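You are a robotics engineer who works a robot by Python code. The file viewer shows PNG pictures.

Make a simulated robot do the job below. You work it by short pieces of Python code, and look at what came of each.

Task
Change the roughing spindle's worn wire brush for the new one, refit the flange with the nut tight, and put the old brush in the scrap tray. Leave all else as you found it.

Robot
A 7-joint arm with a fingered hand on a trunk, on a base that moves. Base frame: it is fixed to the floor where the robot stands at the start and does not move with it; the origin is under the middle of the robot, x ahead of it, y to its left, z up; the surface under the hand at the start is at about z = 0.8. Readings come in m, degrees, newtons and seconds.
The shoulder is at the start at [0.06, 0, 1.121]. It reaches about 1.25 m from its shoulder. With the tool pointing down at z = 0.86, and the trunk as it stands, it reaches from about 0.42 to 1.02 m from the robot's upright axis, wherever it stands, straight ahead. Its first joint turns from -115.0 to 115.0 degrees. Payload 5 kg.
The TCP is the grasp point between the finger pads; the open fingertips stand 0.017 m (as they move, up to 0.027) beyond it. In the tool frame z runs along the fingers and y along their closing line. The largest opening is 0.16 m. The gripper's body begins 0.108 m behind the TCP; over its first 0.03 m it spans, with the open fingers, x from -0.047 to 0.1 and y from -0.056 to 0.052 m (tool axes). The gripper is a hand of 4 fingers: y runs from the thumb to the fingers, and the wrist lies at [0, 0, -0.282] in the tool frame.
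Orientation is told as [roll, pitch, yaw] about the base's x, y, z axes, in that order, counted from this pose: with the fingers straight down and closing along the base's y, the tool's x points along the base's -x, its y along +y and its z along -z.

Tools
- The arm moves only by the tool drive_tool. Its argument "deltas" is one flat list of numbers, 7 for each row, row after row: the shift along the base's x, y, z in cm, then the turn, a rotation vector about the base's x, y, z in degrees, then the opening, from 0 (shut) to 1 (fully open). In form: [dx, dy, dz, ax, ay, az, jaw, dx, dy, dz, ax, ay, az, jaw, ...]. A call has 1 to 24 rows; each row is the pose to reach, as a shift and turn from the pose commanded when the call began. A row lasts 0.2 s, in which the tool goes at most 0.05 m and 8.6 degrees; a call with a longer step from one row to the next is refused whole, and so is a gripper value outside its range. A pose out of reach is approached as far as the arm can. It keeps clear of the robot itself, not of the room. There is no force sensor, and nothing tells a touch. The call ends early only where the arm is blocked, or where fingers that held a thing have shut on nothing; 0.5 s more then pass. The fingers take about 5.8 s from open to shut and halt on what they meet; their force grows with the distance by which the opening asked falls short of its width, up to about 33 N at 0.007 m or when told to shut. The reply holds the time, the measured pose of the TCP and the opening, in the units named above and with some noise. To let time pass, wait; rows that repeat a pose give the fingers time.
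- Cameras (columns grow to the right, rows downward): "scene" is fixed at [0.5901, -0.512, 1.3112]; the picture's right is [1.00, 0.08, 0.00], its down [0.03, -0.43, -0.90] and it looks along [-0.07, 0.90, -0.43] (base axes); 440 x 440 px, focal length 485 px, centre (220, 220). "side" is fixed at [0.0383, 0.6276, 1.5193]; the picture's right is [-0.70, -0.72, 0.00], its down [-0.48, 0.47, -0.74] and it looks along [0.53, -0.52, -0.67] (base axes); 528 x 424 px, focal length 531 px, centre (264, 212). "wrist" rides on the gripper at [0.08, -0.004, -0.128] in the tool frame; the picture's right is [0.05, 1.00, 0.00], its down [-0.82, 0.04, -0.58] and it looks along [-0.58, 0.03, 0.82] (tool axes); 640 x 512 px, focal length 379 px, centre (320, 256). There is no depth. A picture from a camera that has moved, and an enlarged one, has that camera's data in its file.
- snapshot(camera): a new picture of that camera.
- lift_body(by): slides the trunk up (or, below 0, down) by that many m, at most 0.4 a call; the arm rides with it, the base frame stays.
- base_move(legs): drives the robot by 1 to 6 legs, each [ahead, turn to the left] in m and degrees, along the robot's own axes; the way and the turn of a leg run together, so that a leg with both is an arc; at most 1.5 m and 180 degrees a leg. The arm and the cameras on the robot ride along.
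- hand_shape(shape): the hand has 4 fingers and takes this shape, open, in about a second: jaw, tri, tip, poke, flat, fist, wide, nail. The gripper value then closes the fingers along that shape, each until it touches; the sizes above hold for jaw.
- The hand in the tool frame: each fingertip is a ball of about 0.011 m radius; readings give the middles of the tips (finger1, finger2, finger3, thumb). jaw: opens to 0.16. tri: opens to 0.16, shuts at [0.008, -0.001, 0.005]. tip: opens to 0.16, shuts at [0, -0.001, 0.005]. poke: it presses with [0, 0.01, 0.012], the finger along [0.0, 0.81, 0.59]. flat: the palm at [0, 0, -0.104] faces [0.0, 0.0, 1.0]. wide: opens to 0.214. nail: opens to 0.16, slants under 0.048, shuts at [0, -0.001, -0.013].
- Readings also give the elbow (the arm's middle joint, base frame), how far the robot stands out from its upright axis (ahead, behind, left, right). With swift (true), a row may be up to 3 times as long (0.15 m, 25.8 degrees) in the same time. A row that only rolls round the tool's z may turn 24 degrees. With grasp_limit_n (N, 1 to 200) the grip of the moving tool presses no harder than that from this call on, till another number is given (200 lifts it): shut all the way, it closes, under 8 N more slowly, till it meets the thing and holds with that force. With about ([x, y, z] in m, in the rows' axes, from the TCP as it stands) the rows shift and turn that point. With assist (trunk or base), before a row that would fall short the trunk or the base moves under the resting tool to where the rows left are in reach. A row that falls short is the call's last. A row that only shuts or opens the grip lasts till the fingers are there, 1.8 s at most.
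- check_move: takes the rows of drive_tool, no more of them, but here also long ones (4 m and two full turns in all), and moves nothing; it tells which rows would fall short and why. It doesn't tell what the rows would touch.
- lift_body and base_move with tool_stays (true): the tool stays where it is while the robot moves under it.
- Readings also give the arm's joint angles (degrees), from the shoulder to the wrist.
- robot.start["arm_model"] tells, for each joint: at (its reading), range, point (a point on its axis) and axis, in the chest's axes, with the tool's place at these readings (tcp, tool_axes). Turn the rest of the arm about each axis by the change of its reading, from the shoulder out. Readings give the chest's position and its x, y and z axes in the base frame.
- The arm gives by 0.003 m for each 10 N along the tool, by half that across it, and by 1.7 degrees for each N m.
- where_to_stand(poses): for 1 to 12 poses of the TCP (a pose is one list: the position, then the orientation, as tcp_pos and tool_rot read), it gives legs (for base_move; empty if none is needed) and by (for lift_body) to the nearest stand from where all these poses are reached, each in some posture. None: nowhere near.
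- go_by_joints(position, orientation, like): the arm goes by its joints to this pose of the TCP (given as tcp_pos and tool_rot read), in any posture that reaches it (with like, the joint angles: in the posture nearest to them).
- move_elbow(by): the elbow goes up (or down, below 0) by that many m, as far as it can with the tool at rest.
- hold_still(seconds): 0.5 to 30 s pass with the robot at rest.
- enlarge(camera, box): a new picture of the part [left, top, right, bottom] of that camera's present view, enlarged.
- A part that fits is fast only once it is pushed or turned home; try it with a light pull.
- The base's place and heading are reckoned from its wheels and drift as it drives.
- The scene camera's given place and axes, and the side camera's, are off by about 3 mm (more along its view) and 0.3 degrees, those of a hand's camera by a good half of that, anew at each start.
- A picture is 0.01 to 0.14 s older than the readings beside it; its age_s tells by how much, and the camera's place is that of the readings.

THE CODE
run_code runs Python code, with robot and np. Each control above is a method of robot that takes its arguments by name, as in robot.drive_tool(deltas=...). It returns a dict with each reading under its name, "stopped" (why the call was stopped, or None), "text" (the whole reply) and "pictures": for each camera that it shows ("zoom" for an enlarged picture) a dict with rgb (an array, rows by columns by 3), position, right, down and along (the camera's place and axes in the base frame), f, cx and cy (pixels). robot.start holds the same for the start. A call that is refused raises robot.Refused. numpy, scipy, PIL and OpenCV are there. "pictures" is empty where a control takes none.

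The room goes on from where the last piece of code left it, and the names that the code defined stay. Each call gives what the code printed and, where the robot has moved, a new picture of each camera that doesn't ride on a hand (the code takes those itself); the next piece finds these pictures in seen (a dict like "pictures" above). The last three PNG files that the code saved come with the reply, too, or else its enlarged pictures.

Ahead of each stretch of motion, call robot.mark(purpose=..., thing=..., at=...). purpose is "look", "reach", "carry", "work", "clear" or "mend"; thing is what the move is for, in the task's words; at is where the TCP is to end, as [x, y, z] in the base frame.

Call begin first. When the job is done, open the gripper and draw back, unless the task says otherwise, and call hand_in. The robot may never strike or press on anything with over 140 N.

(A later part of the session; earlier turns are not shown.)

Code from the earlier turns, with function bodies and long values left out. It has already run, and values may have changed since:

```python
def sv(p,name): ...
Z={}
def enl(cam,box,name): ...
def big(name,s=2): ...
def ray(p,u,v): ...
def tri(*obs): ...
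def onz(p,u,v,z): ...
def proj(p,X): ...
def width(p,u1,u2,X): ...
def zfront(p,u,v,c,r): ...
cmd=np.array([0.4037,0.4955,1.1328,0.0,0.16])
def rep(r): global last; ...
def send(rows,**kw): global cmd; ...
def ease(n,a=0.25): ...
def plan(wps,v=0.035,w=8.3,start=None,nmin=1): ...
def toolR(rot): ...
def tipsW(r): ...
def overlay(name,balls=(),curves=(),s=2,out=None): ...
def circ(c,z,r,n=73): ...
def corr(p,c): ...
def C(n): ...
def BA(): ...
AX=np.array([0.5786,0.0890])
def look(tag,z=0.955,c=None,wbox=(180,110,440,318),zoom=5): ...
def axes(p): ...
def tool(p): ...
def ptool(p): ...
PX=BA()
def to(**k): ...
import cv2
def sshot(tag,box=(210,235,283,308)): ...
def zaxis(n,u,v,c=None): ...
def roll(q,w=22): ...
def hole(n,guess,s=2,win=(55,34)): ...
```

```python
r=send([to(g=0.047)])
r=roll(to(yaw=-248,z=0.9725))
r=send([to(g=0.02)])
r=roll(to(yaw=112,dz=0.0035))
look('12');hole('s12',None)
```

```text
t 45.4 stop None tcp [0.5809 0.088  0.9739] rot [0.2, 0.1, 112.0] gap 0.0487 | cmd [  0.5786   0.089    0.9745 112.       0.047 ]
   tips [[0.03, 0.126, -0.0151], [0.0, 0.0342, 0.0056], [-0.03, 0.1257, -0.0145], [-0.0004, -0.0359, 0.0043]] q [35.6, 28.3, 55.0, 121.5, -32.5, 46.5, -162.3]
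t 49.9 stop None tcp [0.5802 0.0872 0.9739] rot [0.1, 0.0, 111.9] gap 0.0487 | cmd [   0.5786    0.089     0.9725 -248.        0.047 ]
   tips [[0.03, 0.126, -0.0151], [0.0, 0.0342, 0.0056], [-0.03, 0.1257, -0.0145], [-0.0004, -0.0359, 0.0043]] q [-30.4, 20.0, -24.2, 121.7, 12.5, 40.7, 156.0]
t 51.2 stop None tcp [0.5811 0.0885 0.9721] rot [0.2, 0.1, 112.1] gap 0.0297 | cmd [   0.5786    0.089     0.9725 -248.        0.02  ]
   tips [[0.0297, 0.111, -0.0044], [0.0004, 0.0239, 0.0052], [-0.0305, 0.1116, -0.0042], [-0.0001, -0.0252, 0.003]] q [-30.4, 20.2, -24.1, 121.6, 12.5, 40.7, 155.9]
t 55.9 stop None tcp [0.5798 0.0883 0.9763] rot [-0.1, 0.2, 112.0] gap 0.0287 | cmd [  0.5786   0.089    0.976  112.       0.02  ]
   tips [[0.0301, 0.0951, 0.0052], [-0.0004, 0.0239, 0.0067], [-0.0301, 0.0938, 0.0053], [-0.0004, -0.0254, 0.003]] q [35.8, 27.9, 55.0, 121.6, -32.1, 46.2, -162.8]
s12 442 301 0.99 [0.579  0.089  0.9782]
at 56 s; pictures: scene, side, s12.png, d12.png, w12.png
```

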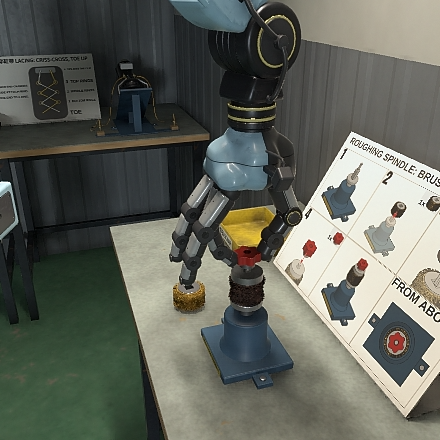

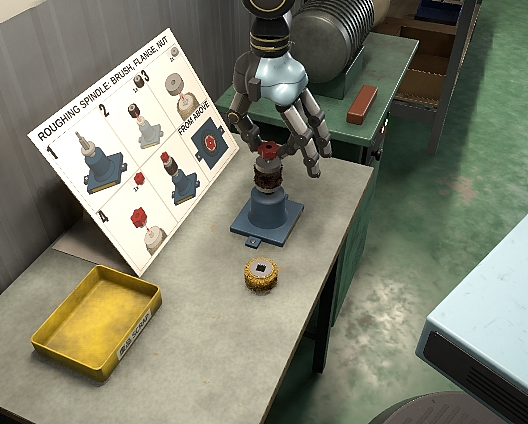

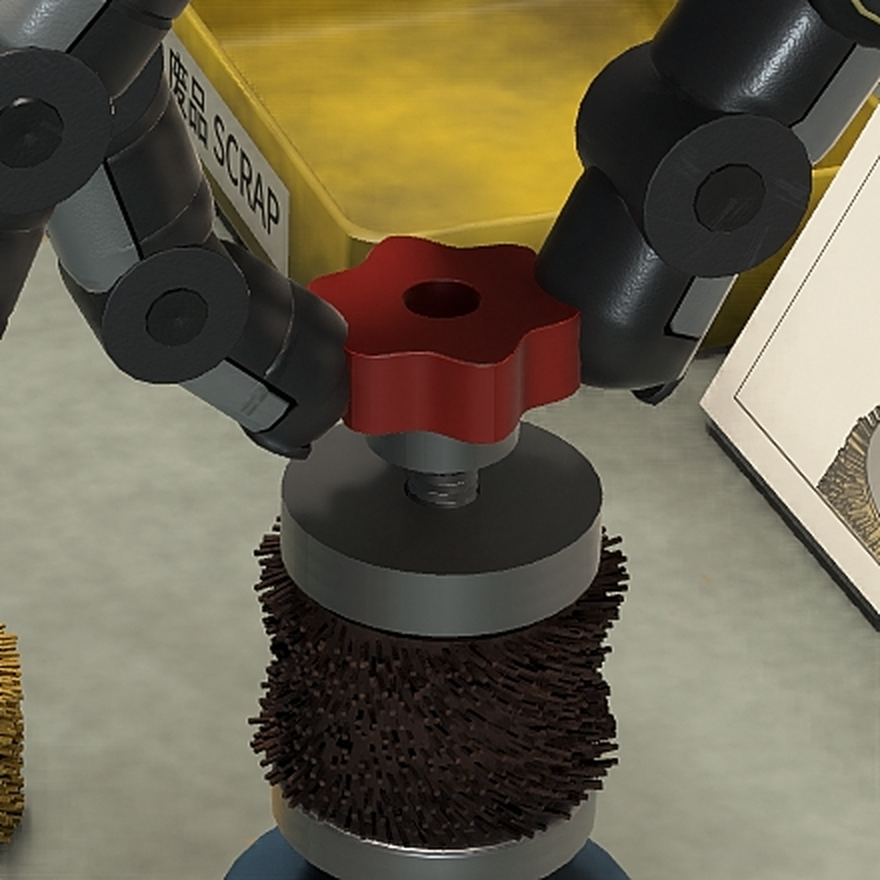

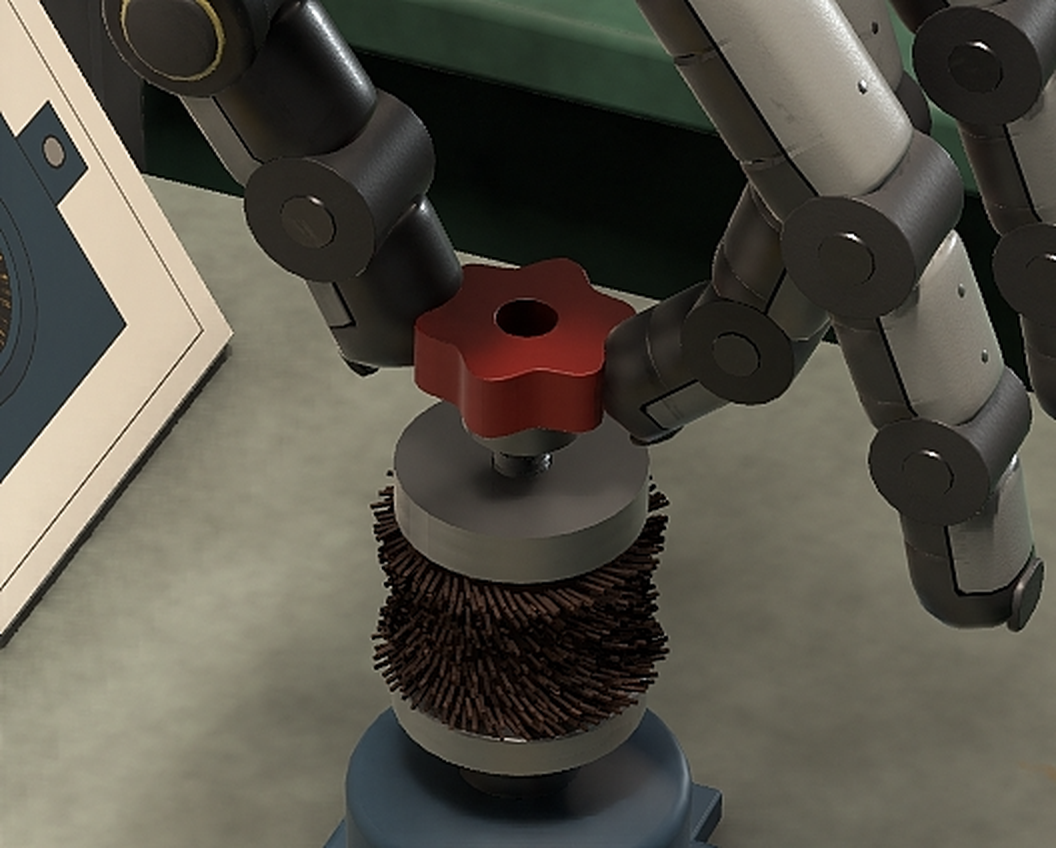

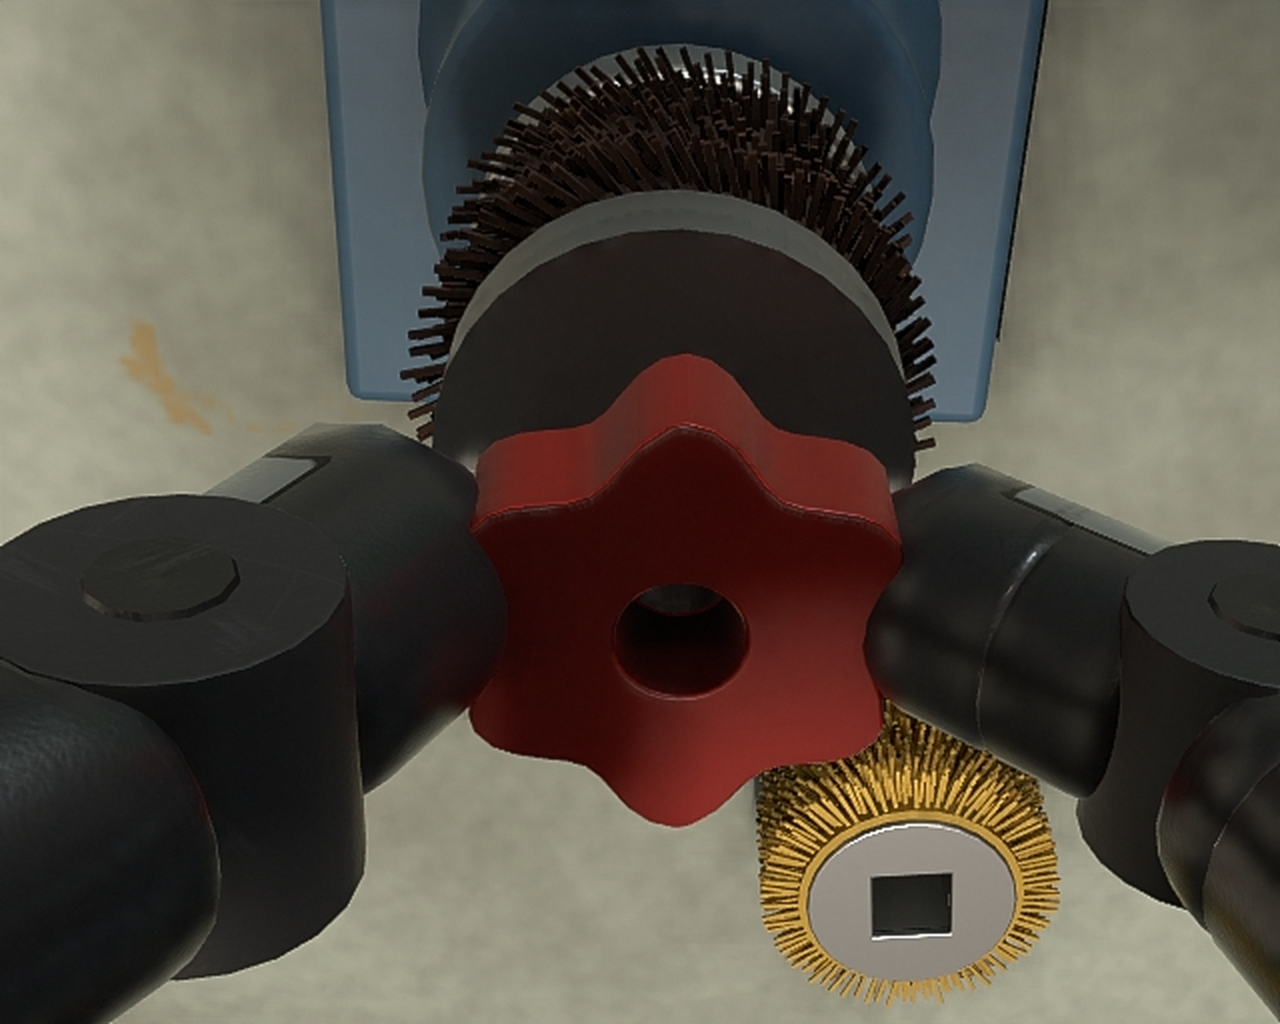

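```python
def bench(s,d): return np.array([0.5786,0.089])+s*np.array([-0.385,0.923])+(d-0.147)*np.array([0.923,0.385])
NUT=bench(0.335,0.135);OLD=bench(0.245,0.135);print(NUT,OLD)
robot.mark(purpose='carry',thing='nut',at=[*NUT,0.8206])
m1=AX+(NUT-AX)*0.25;m2=AX+(NUT-AX)*0.85
R=plan([[*AX,0.992,112,.02],[*m1,1.0,112,.02],[*m2,0.905,112,.02],[*NUT,0.84,112,.02],[*NUT,0.827,112,.02]],v=0.028)
R=np.vstack([R,[[*NUT,0.823,112,.02],[*NUT,0.8206,112,.02]]]);print(R[:,:3])
r=send(R)
look('13',z=0.815,c=NUT);ptool(Z['w13'])
```

```text
[0.4385 0.3936] [0.4732 0.3105]
[[0.5786 0.089  0.9865]
 [0.5775 0.0914 0.9941]
 [0.5688 0.1102 0.9976]
 [0.5559 0.1385 0.9994]
 [0.5438 0.1647 1.    ]
 [0.534  0.1859 0.9983]
 [0.5241 0.2074 0.9933]
 [0.5143 0.2289 0.9856]
 [0.5045 0.2502 0.9756]
 [0.4949 0.271  0.9637]
 [0.4857 0.2911 0.9505]
 [0.4768 0.3103 0.9364]
 [0.4685 0.3284 0.9219]
 [0.4608 0.3451 0.9075]
 [0.453  0.3621 0.892 ]
 [0.445  0.3795 0.8732]
 [0.4395 0.3914 0.8523]
 [0.4385 0.3936 0.8357]
 [0.4385 0.3936 0.827 ]
 [0.4385 0.3936 0.823 ]
 [0.4385 0.3936 0.8206]]
t 60.4 stop None tcp [0.4401 0.3923 0.8212] rot [-0.1, 0.1, 111.9] gap 0.0287 | cmd [  0.4385   0.3936   0.8206 112.       0.02  ]
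   tips [[0.0301, 0.0951, 0.0052], [-0.0004, 0.0239, 0.0067], [-0.0301, 0.0938, 0.0053], [-0.0004, -0.0254, 0.003]] q [-13.7, 42.2, 39.3, 121.4, -49.6, 34.0, -112.7]
tool [0.44   0.3929 0.8232] [  0.0131   0.0064 111.9666] cmd [  0.4385   0.3936   0.8206 112.       0.02  ]
at 60 s; pictures: scene, side, s13.png, d13.png, w13.png
```

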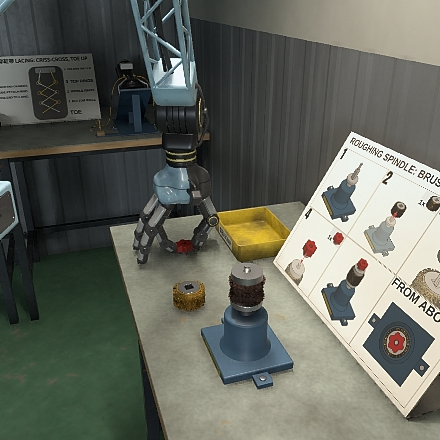

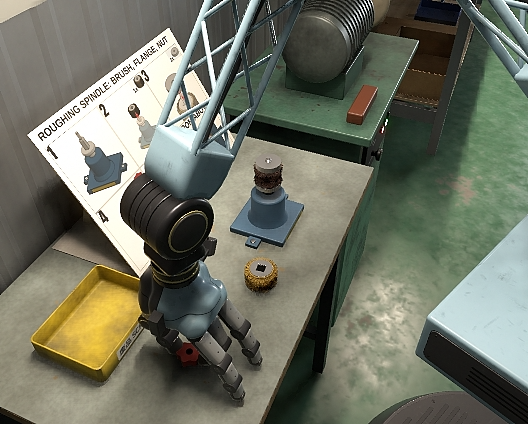

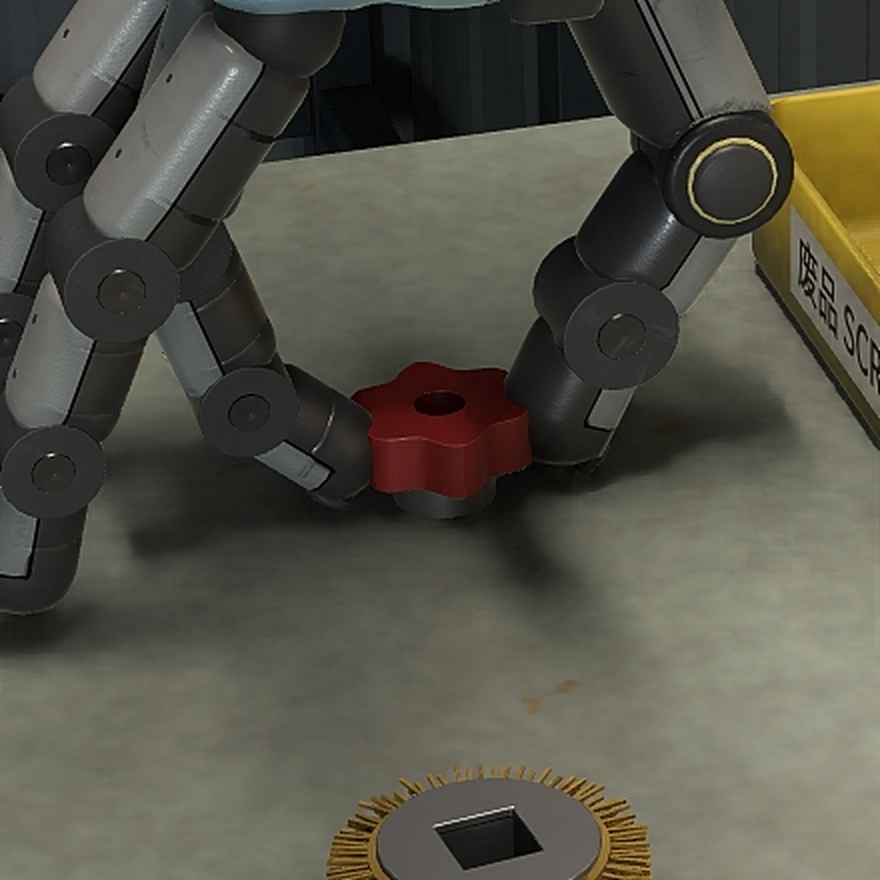

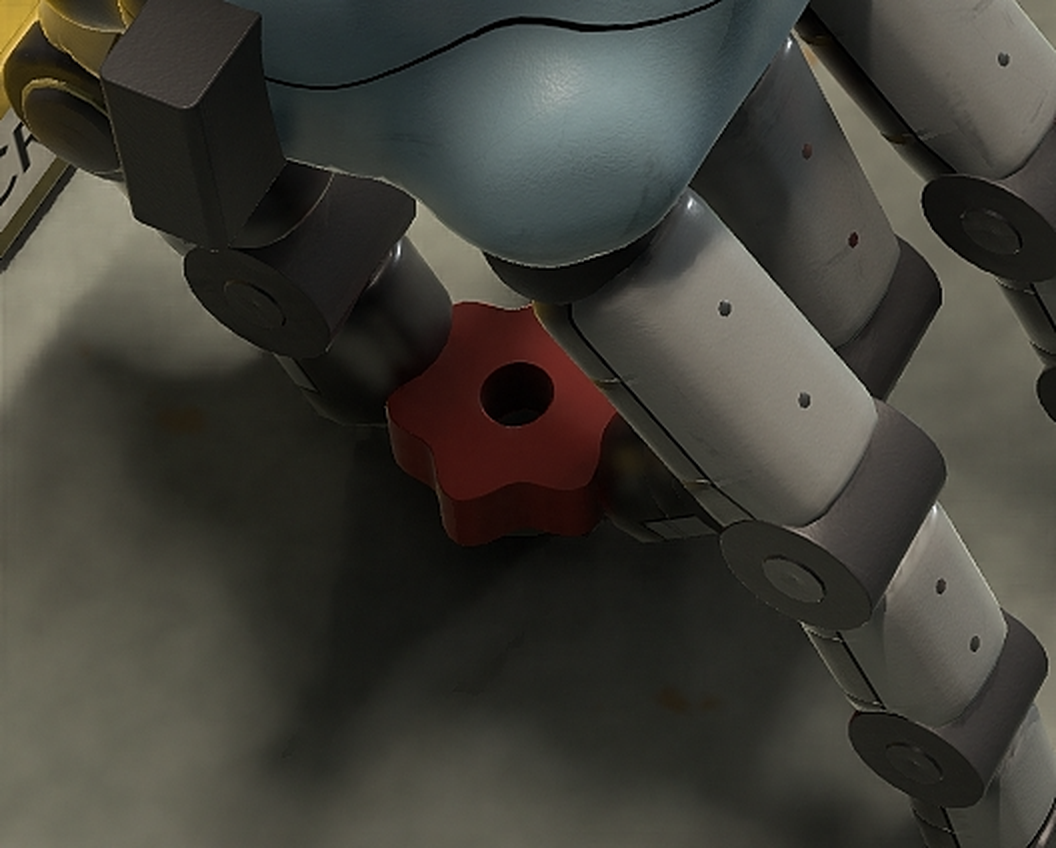

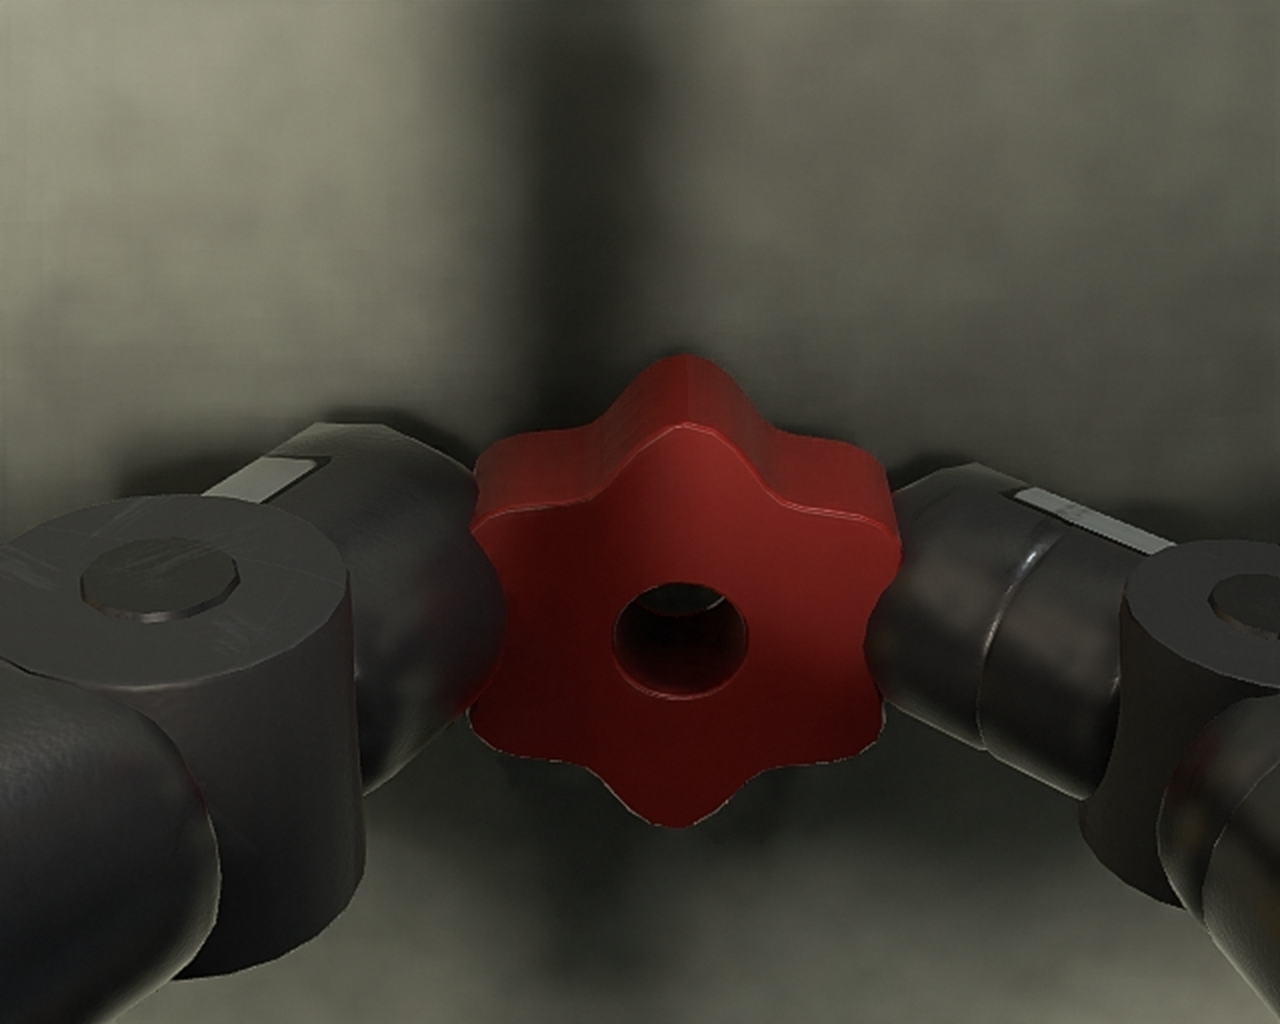

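```python
print(tri((C('s13'),441,403.5/1) if False else (C('s13'),441/2,403.5/2),(C('d13'),517.5/2,394.5/2)))
print(tri((C('s12'),442/2,299/2),(C('d12'),526.5/2,317.5/2)))
look('14',z=0.93,zoom=6);big('s14');big('d14')
```

```text
(array([0.4391, 0.3945, 0.8228]), [0.0001, 0.0001])
(array([0.579 , 0.0888, 0.9786]), [0.0, 0.0])
at 60 s; pictures: w14.png, s14.png, d14.png
```

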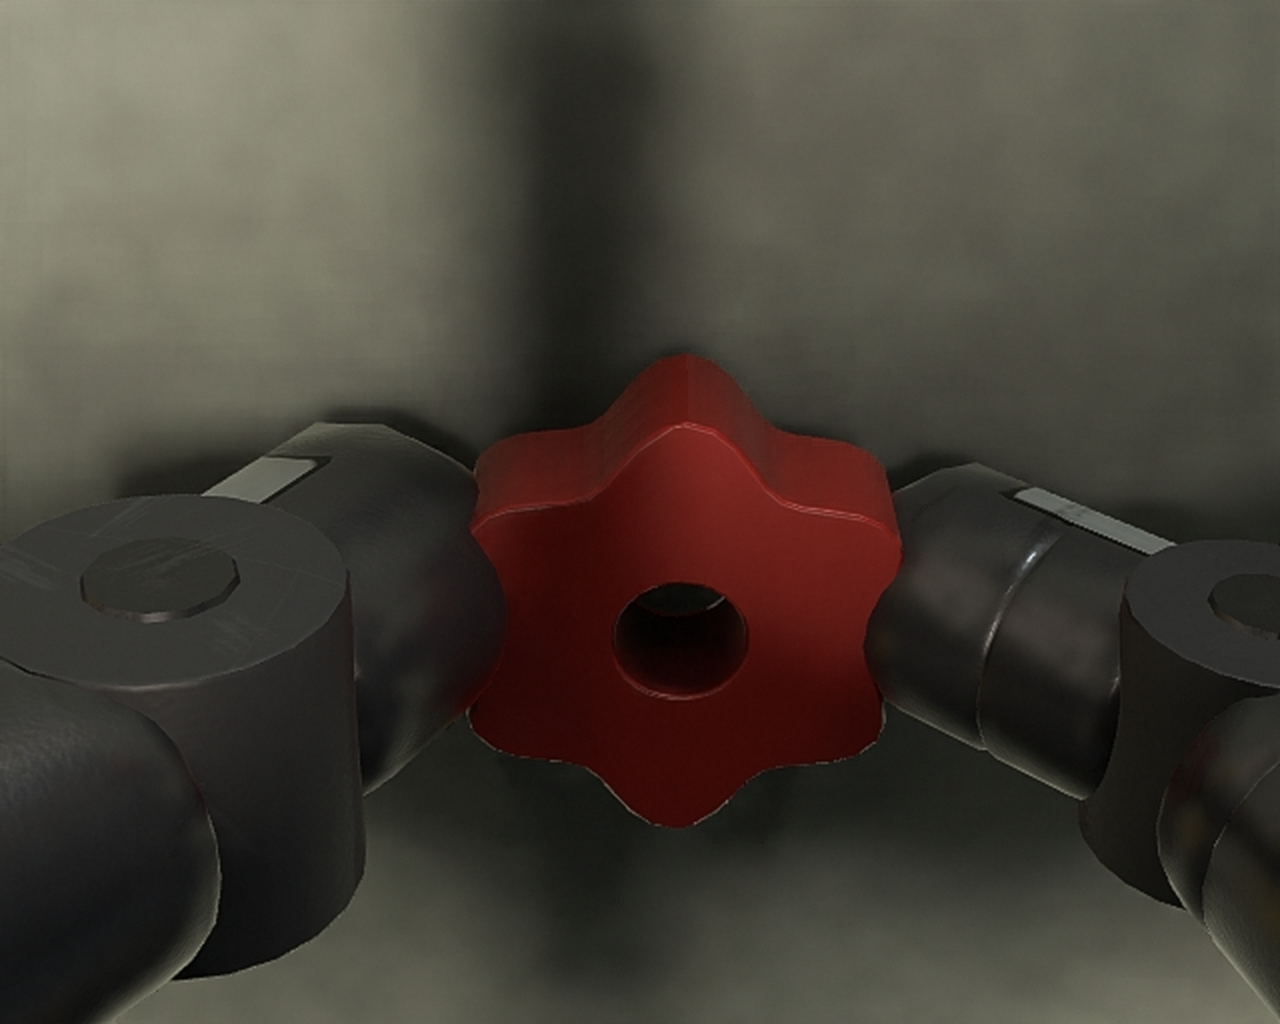

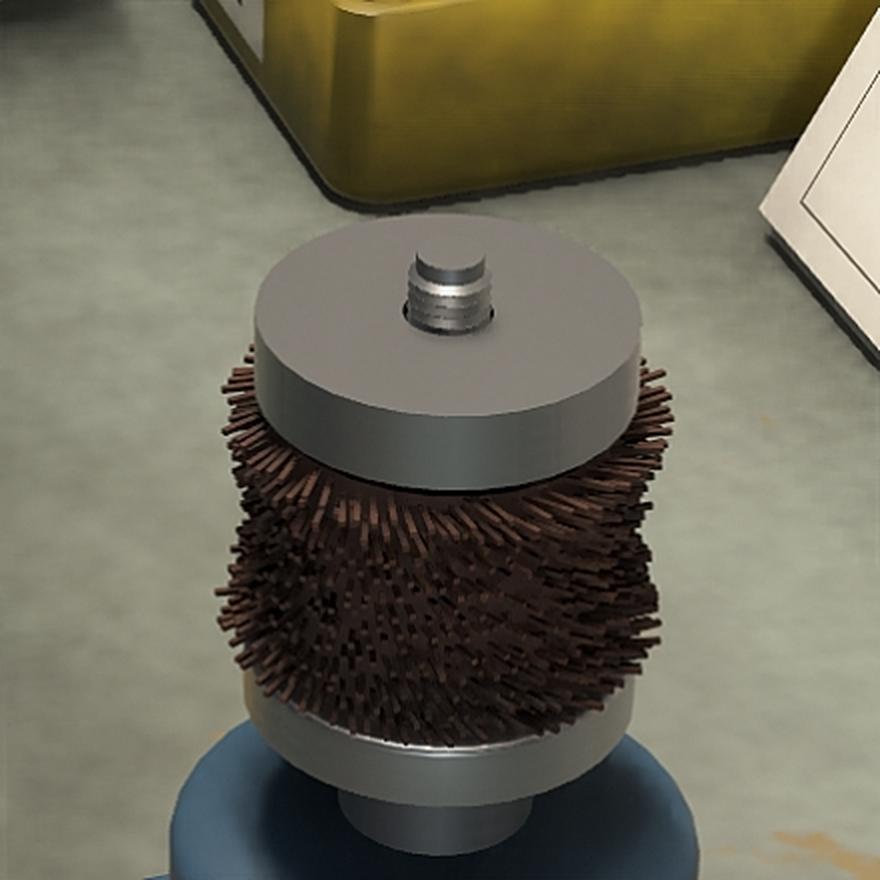

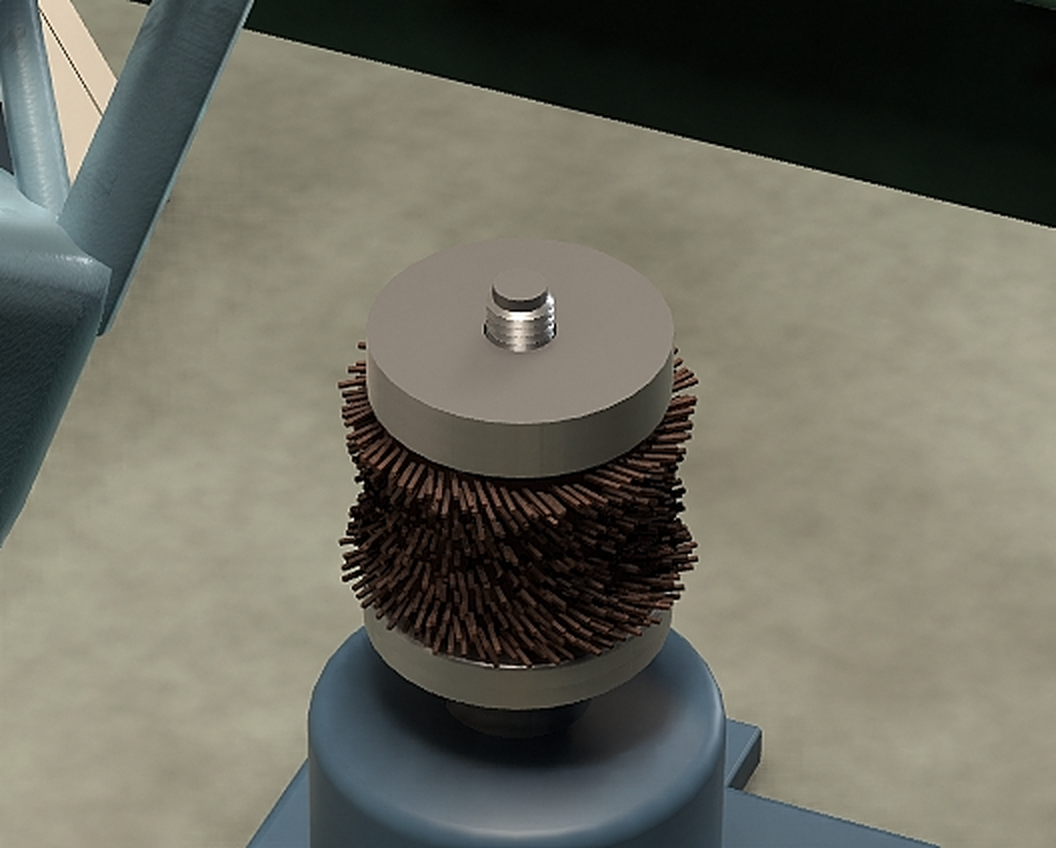

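```python
robot.mark(purpose='clear',thing='nut',at=[*NUT,0.89])
r=send([to(g=0.047)])
r=send(plan([to(z=0.85),to(z=0.895,dy=-0.02,dx=0.005,g=0.06)]))
robot.mark(purpose='reach',thing='worn wire brush',at=[*AX,0.925])
rep(robot.hand_shape(shape='jaw'));cmd[4]=0.16
m=AX+(cmd[:2]-AX)*0.3
R=plan([[*m,0.995,104,.082],[*AX,0.975,100,.082],[*AX,0.925,100,.076]],v=0.03);R[:,4]=np.minimum(R[:,4],0.082);print(R)
r=send(R)
look('15',z=0.93);ptool(Z['w15'])
```

```text
t 62.1 stop None tcp [0.4402 0.392  0.8207] rot [-0.1, 0.1, 111.9] gap 0.0491 | cmd [  0.4385   0.3936   0.8206 112.       0.047 ]
   tips [[0.0298, 0.1215, -0.0126], [-0.0002, 0.0333, 0.0061], [-0.0298, 0.124, -0.0144], [0.0001, -0.0355, 0.0042]] q [-13.7, 42.2, 39.3, 121.4, -49.7, 33.9, -112.7]
t 63.3 stop None tcp [0.4449 0.3731 0.8942] rot [-0.2, 0.1, 111.9] gap 0.06 | cmd [  0.4435   0.3736   0.895  112.       0.06  ]
   tips [[0.0299, 0.1241, -0.0143], [0.0003, 0.0402, 0.0065], [-0.0298, 0.1255, -0.0144], [0.0004, -0.0423, 0.0041]] q [-5.6, 35.5, 47.1, 122.6, -42.1, 39.4, -120.3]
t 64.2 stop None tcp [0.4448 0.373  0.8941] rot [-0.2, 0.1, 111.9] gap 0.1598 | cmd [  0.4435   0.3736   0.895  112.       0.06  ]
   tips [[0.0305, 0.0913, 0.0078], [-0.0004, 0.0893, 0.0077], [-0.0305, 0.0916, 0.0058], [0.0002, -0.0904, 0.0057]] q [-5.7, 35.6, 47.0, 122.5, -42.1, 39.5, -120.3]
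[[  0.4471   0.3661   0.9031 111.7365   0.082 ]
 [  0.4548   0.3498   0.9191 111.1544   0.082 ]
 [  0.4651   0.3281   0.9379 110.3445   0.082 ]
 [  0.4756   0.3059   0.9539 109.4922   0.082 ]
 [  0.4863   0.2835   0.9672 108.6034   0.082 ]
 [  0.497    0.2609   0.9779 107.6815   0.082 ]
 [  0.5079   0.238    0.9859 106.7302   0.082 ]
 [  0.5188   0.215    0.9914 105.7528   0.082 ]
 [  0.5299   0.1917   0.9943 104.753    0.082 ]
 [  0.5412   0.1678   0.9949 103.7105   0.082 ]
 [  0.5557   0.1373   0.9921 102.3017   0.082 ]
 [  0.5699   0.1073   0.9861 100.8802   0.082 ]
 [  0.5781   0.09     0.9776 100.0464   0.082 ]
 [  0.5786   0.089    0.9609 100.       0.0807]
 [  0.5786   0.089    0.9372 100.       0.0776]
 [  0.5786   0.089    0.925  100.       0.076 ]]
t 67.9 stop None tcp [0.5787 0.0885 0.9249] rot [0.1, -0.2, 100.0] gap 0.0746 | cmd [  0.5786   0.089    0.925  100.       0.076 ]
   tips [[0.0299, 0.0479, 0.0054], [0.0001, 0.048, 0.0057], [-0.0301, 0.0484, 0.0062], [-0.0002, -0.05, 0.0033]] q [30.2, 31.5, 48.3, 123.1, -36.4, 40.9, -147.3]
tool [0.5784 0.0875 0.9245] [ 0.2893 -0.0113 99.9567] cmd [  0.5786   0.089    0.925  100.       0.076 ]
at 68 s; pictures: scene, side, s15.png, d15.png, w15.png
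```

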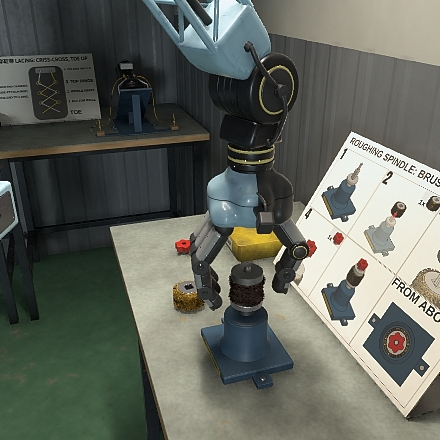

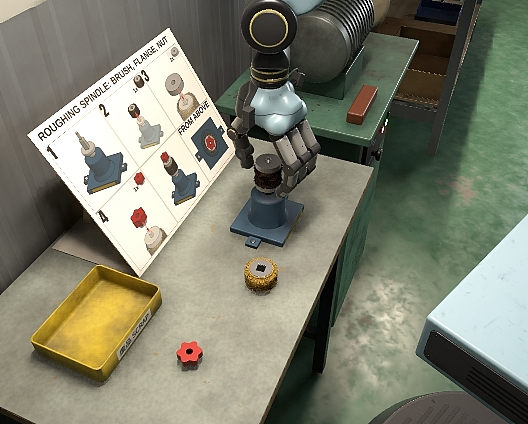

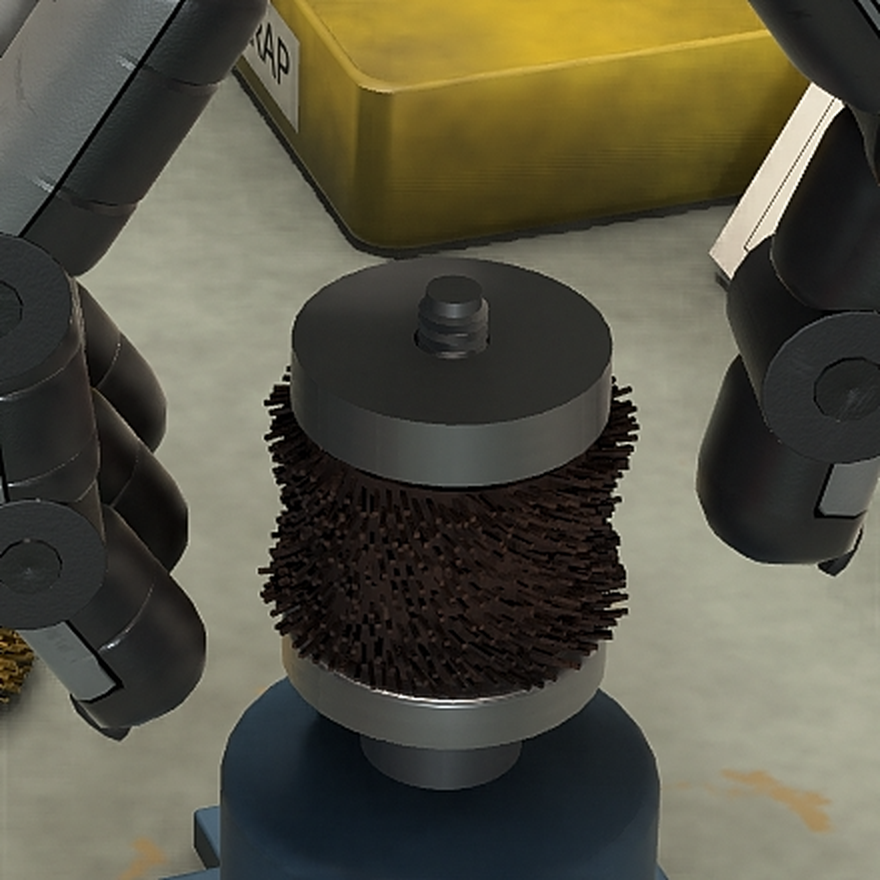

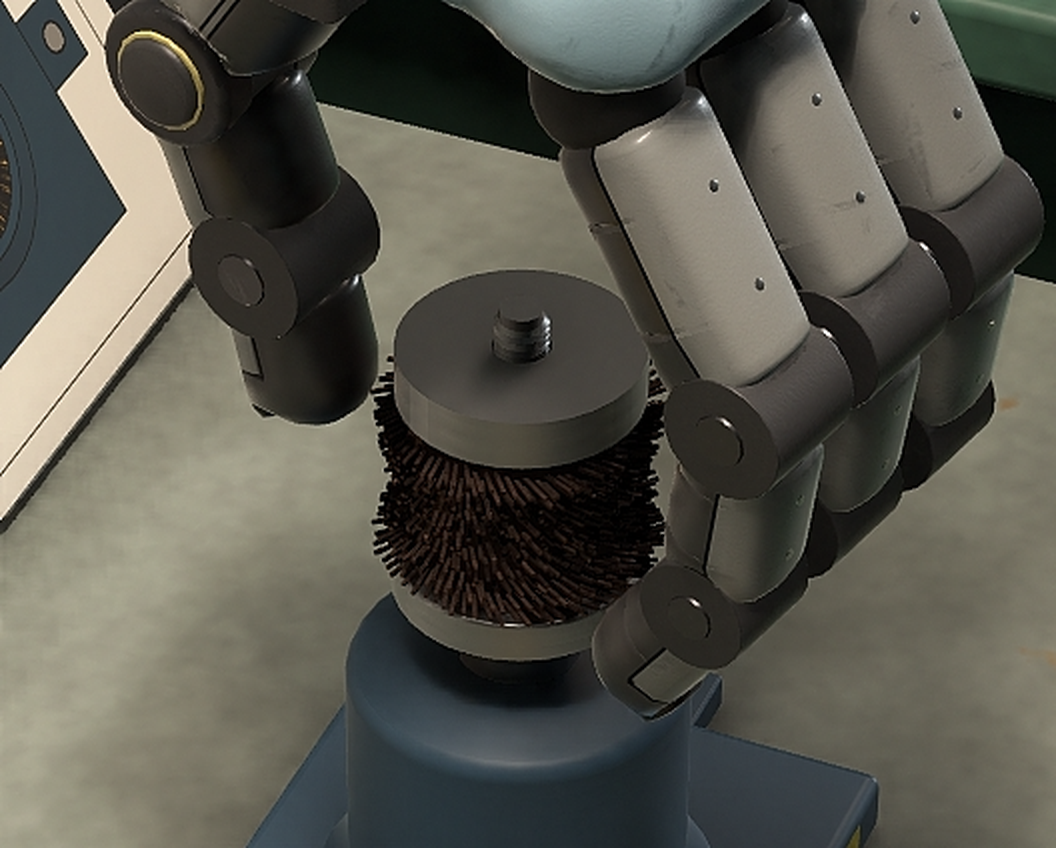

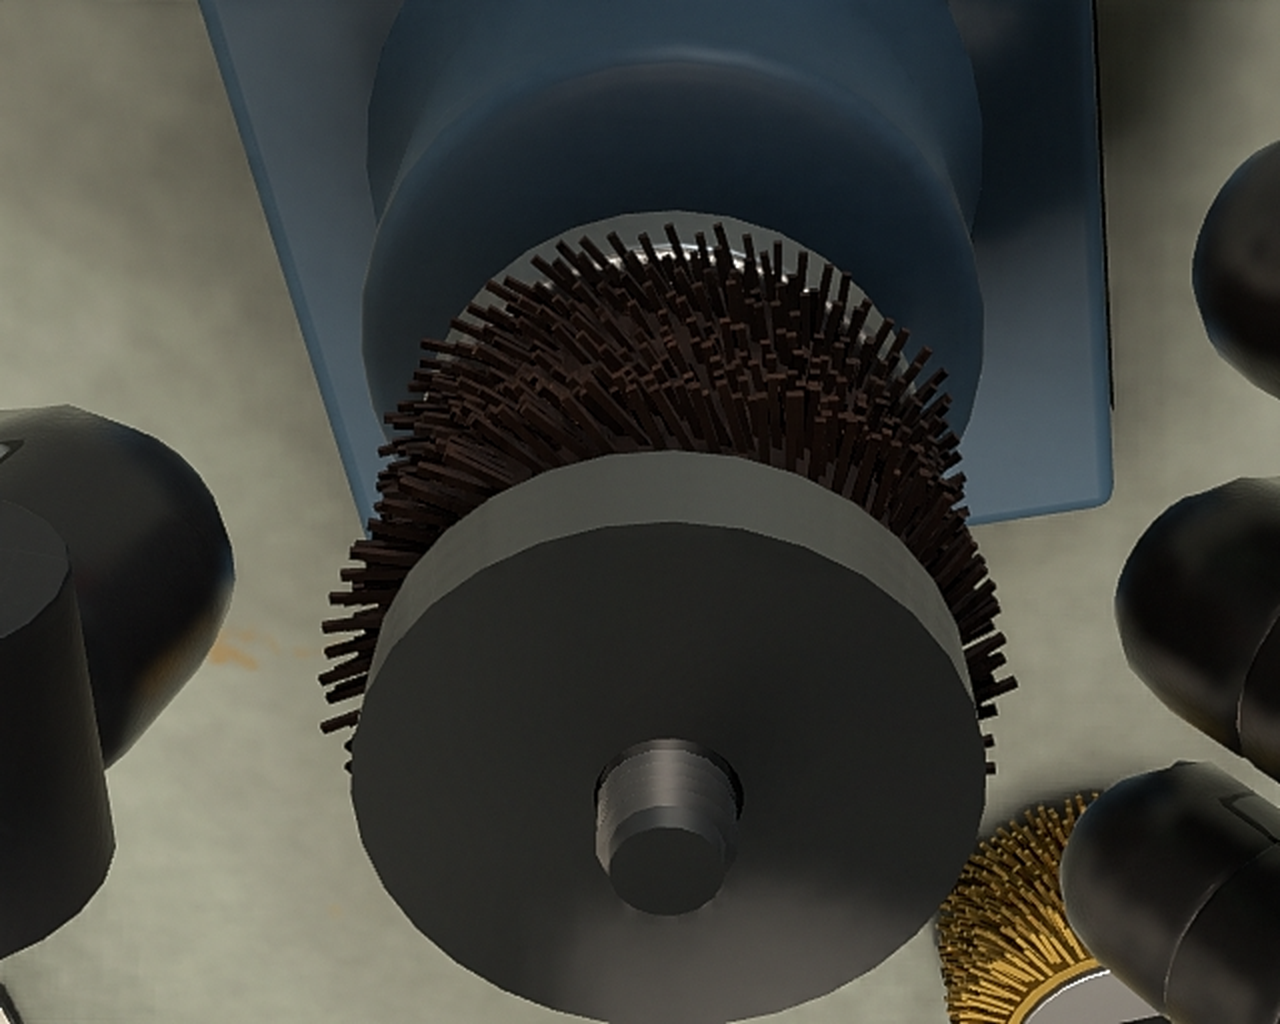

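```python
r=send([to(g=0.0)])
look('16',z=0.93);ptool(Z['w16'])
```

```text
t 70.9 stop None tcp [0.5791 0.0889 0.9247] rot [0.1, -0.2, 100.0] gap 0.0418 | cmd [  0.5786   0.089    0.925  100.       0.    ]
   tips [[0.0302, 0.0184, 0.0056], [0.0001, 0.0359, 0.0059], [-0.0298, 0.0216, 0.0056], [-0.0007, -0.0381, 0.0029]] q [30.2, 31.6, 48.3, 123.0, -36.4, 40.9, -147.3]
tool [0.5787 0.0879 0.9243] [ 0.3051  0.0006 99.9774] cmd [  0.5786   0.089    0.925  100.       0.    ]
at 71 s; pictures: scene, side, s16.png, d16.png, w16.png
```

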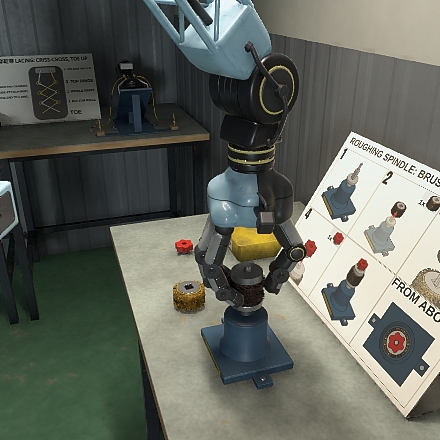

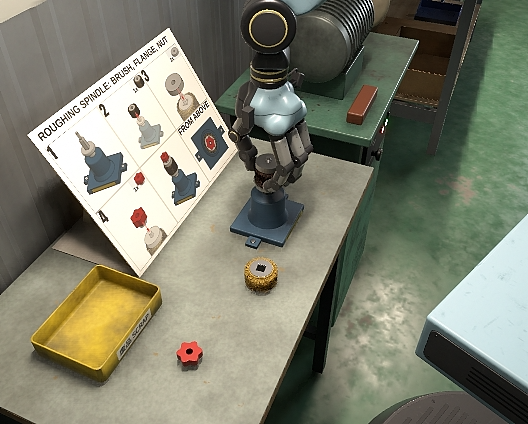

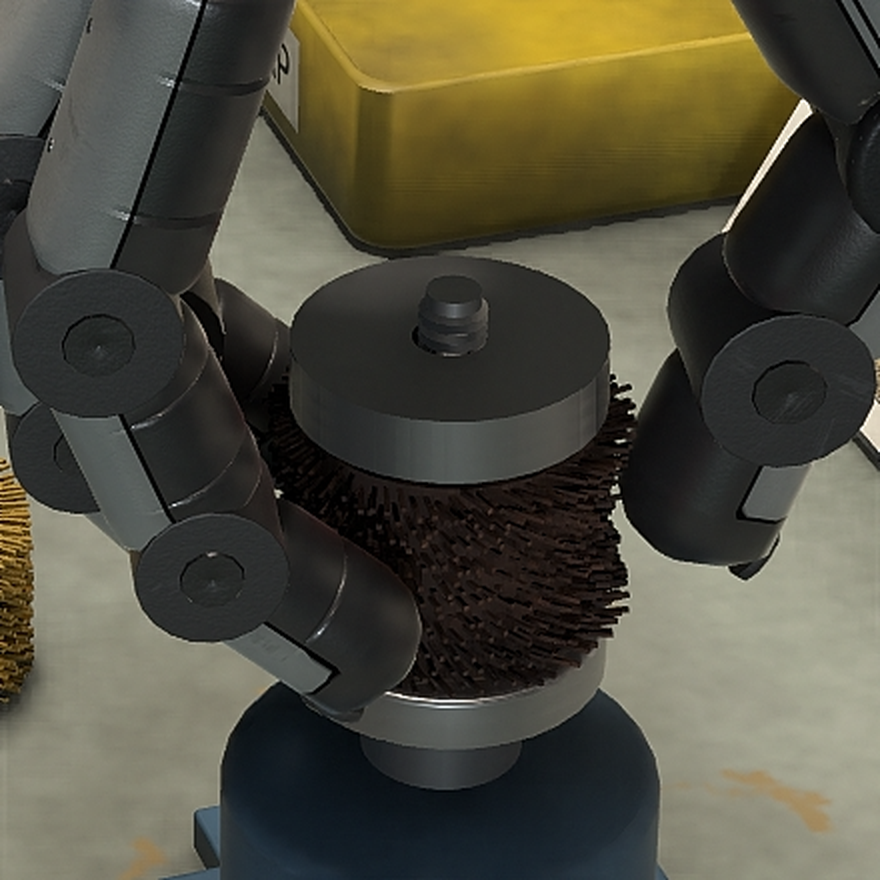

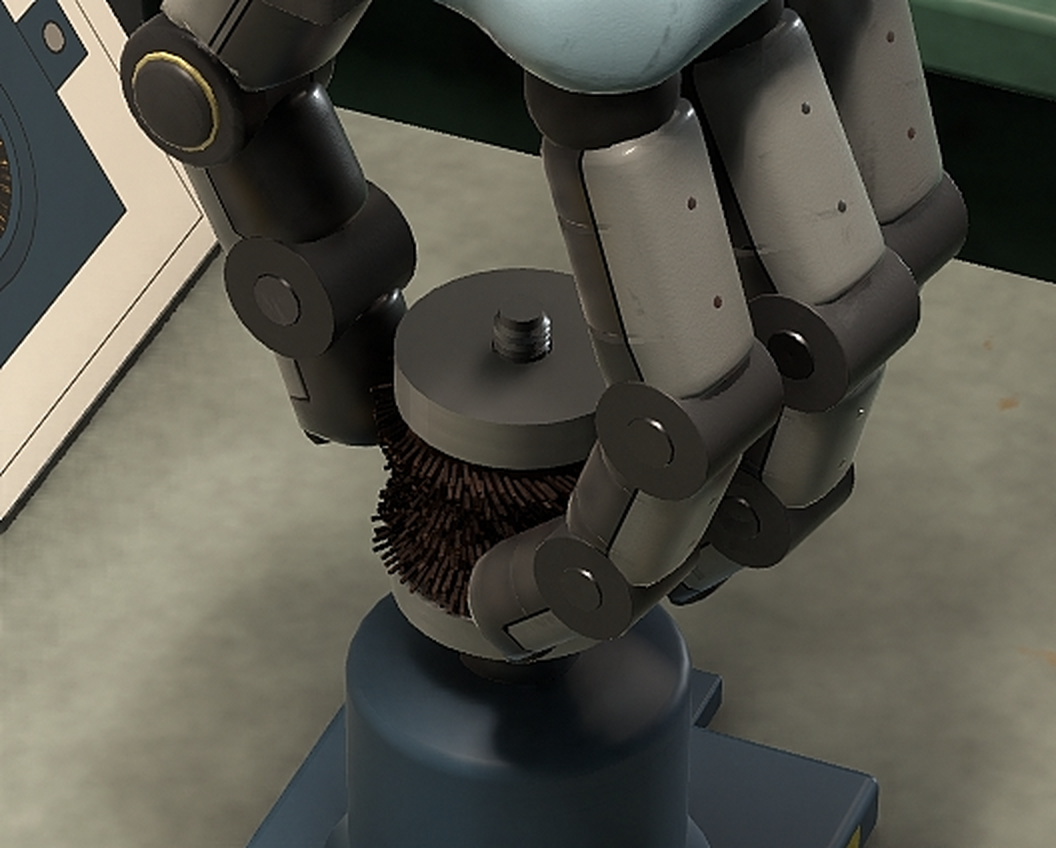

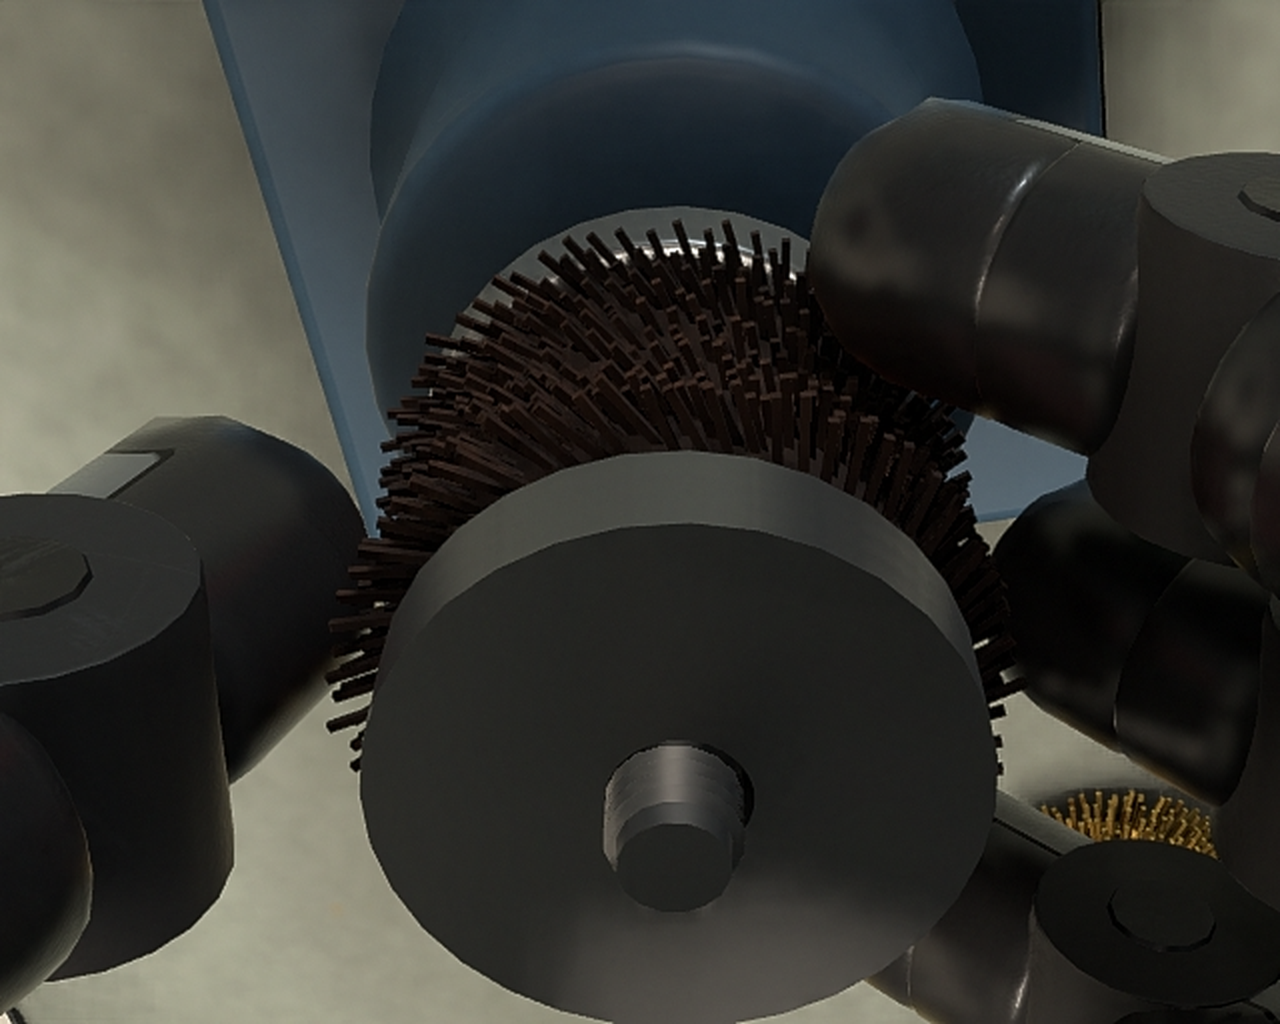

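```python
robot.mark(purpose='carry',thing='worn wire brush with the flange',at=[*OLD,0.825])
r=send(plan([to(z=0.995)],v=0.008))
look('17',z=0.955,zoom=4);ptool(Z['w17'])
```

```text
t 73.2 stop None tcp [0.5806 0.0891 0.996 ] rot [0.0, -0.1, 100.0] gap 0.0418 | cmd [  0.5786   0.089    0.995  100.       0.    ]
   tips [[0.0305, 0.0193, 0.0063], [0.0001, 0.0359, 0.0059], [-0.0298, 0.0216, 0.0056], [-0.0001, -0.0371, 0.0037]] q [36.2, 25.8, 55.1, 120.8, -28.8, 47.6, -153.5]
tool [0.5805 0.0883 0.9975] [  0.2178  -0.1463 100.0622] cmd [  0.5786   0.089    0.995  100.       0.    ]
at 73 s; pictures: scene, side, s17.png, d17.png, w17.png
```

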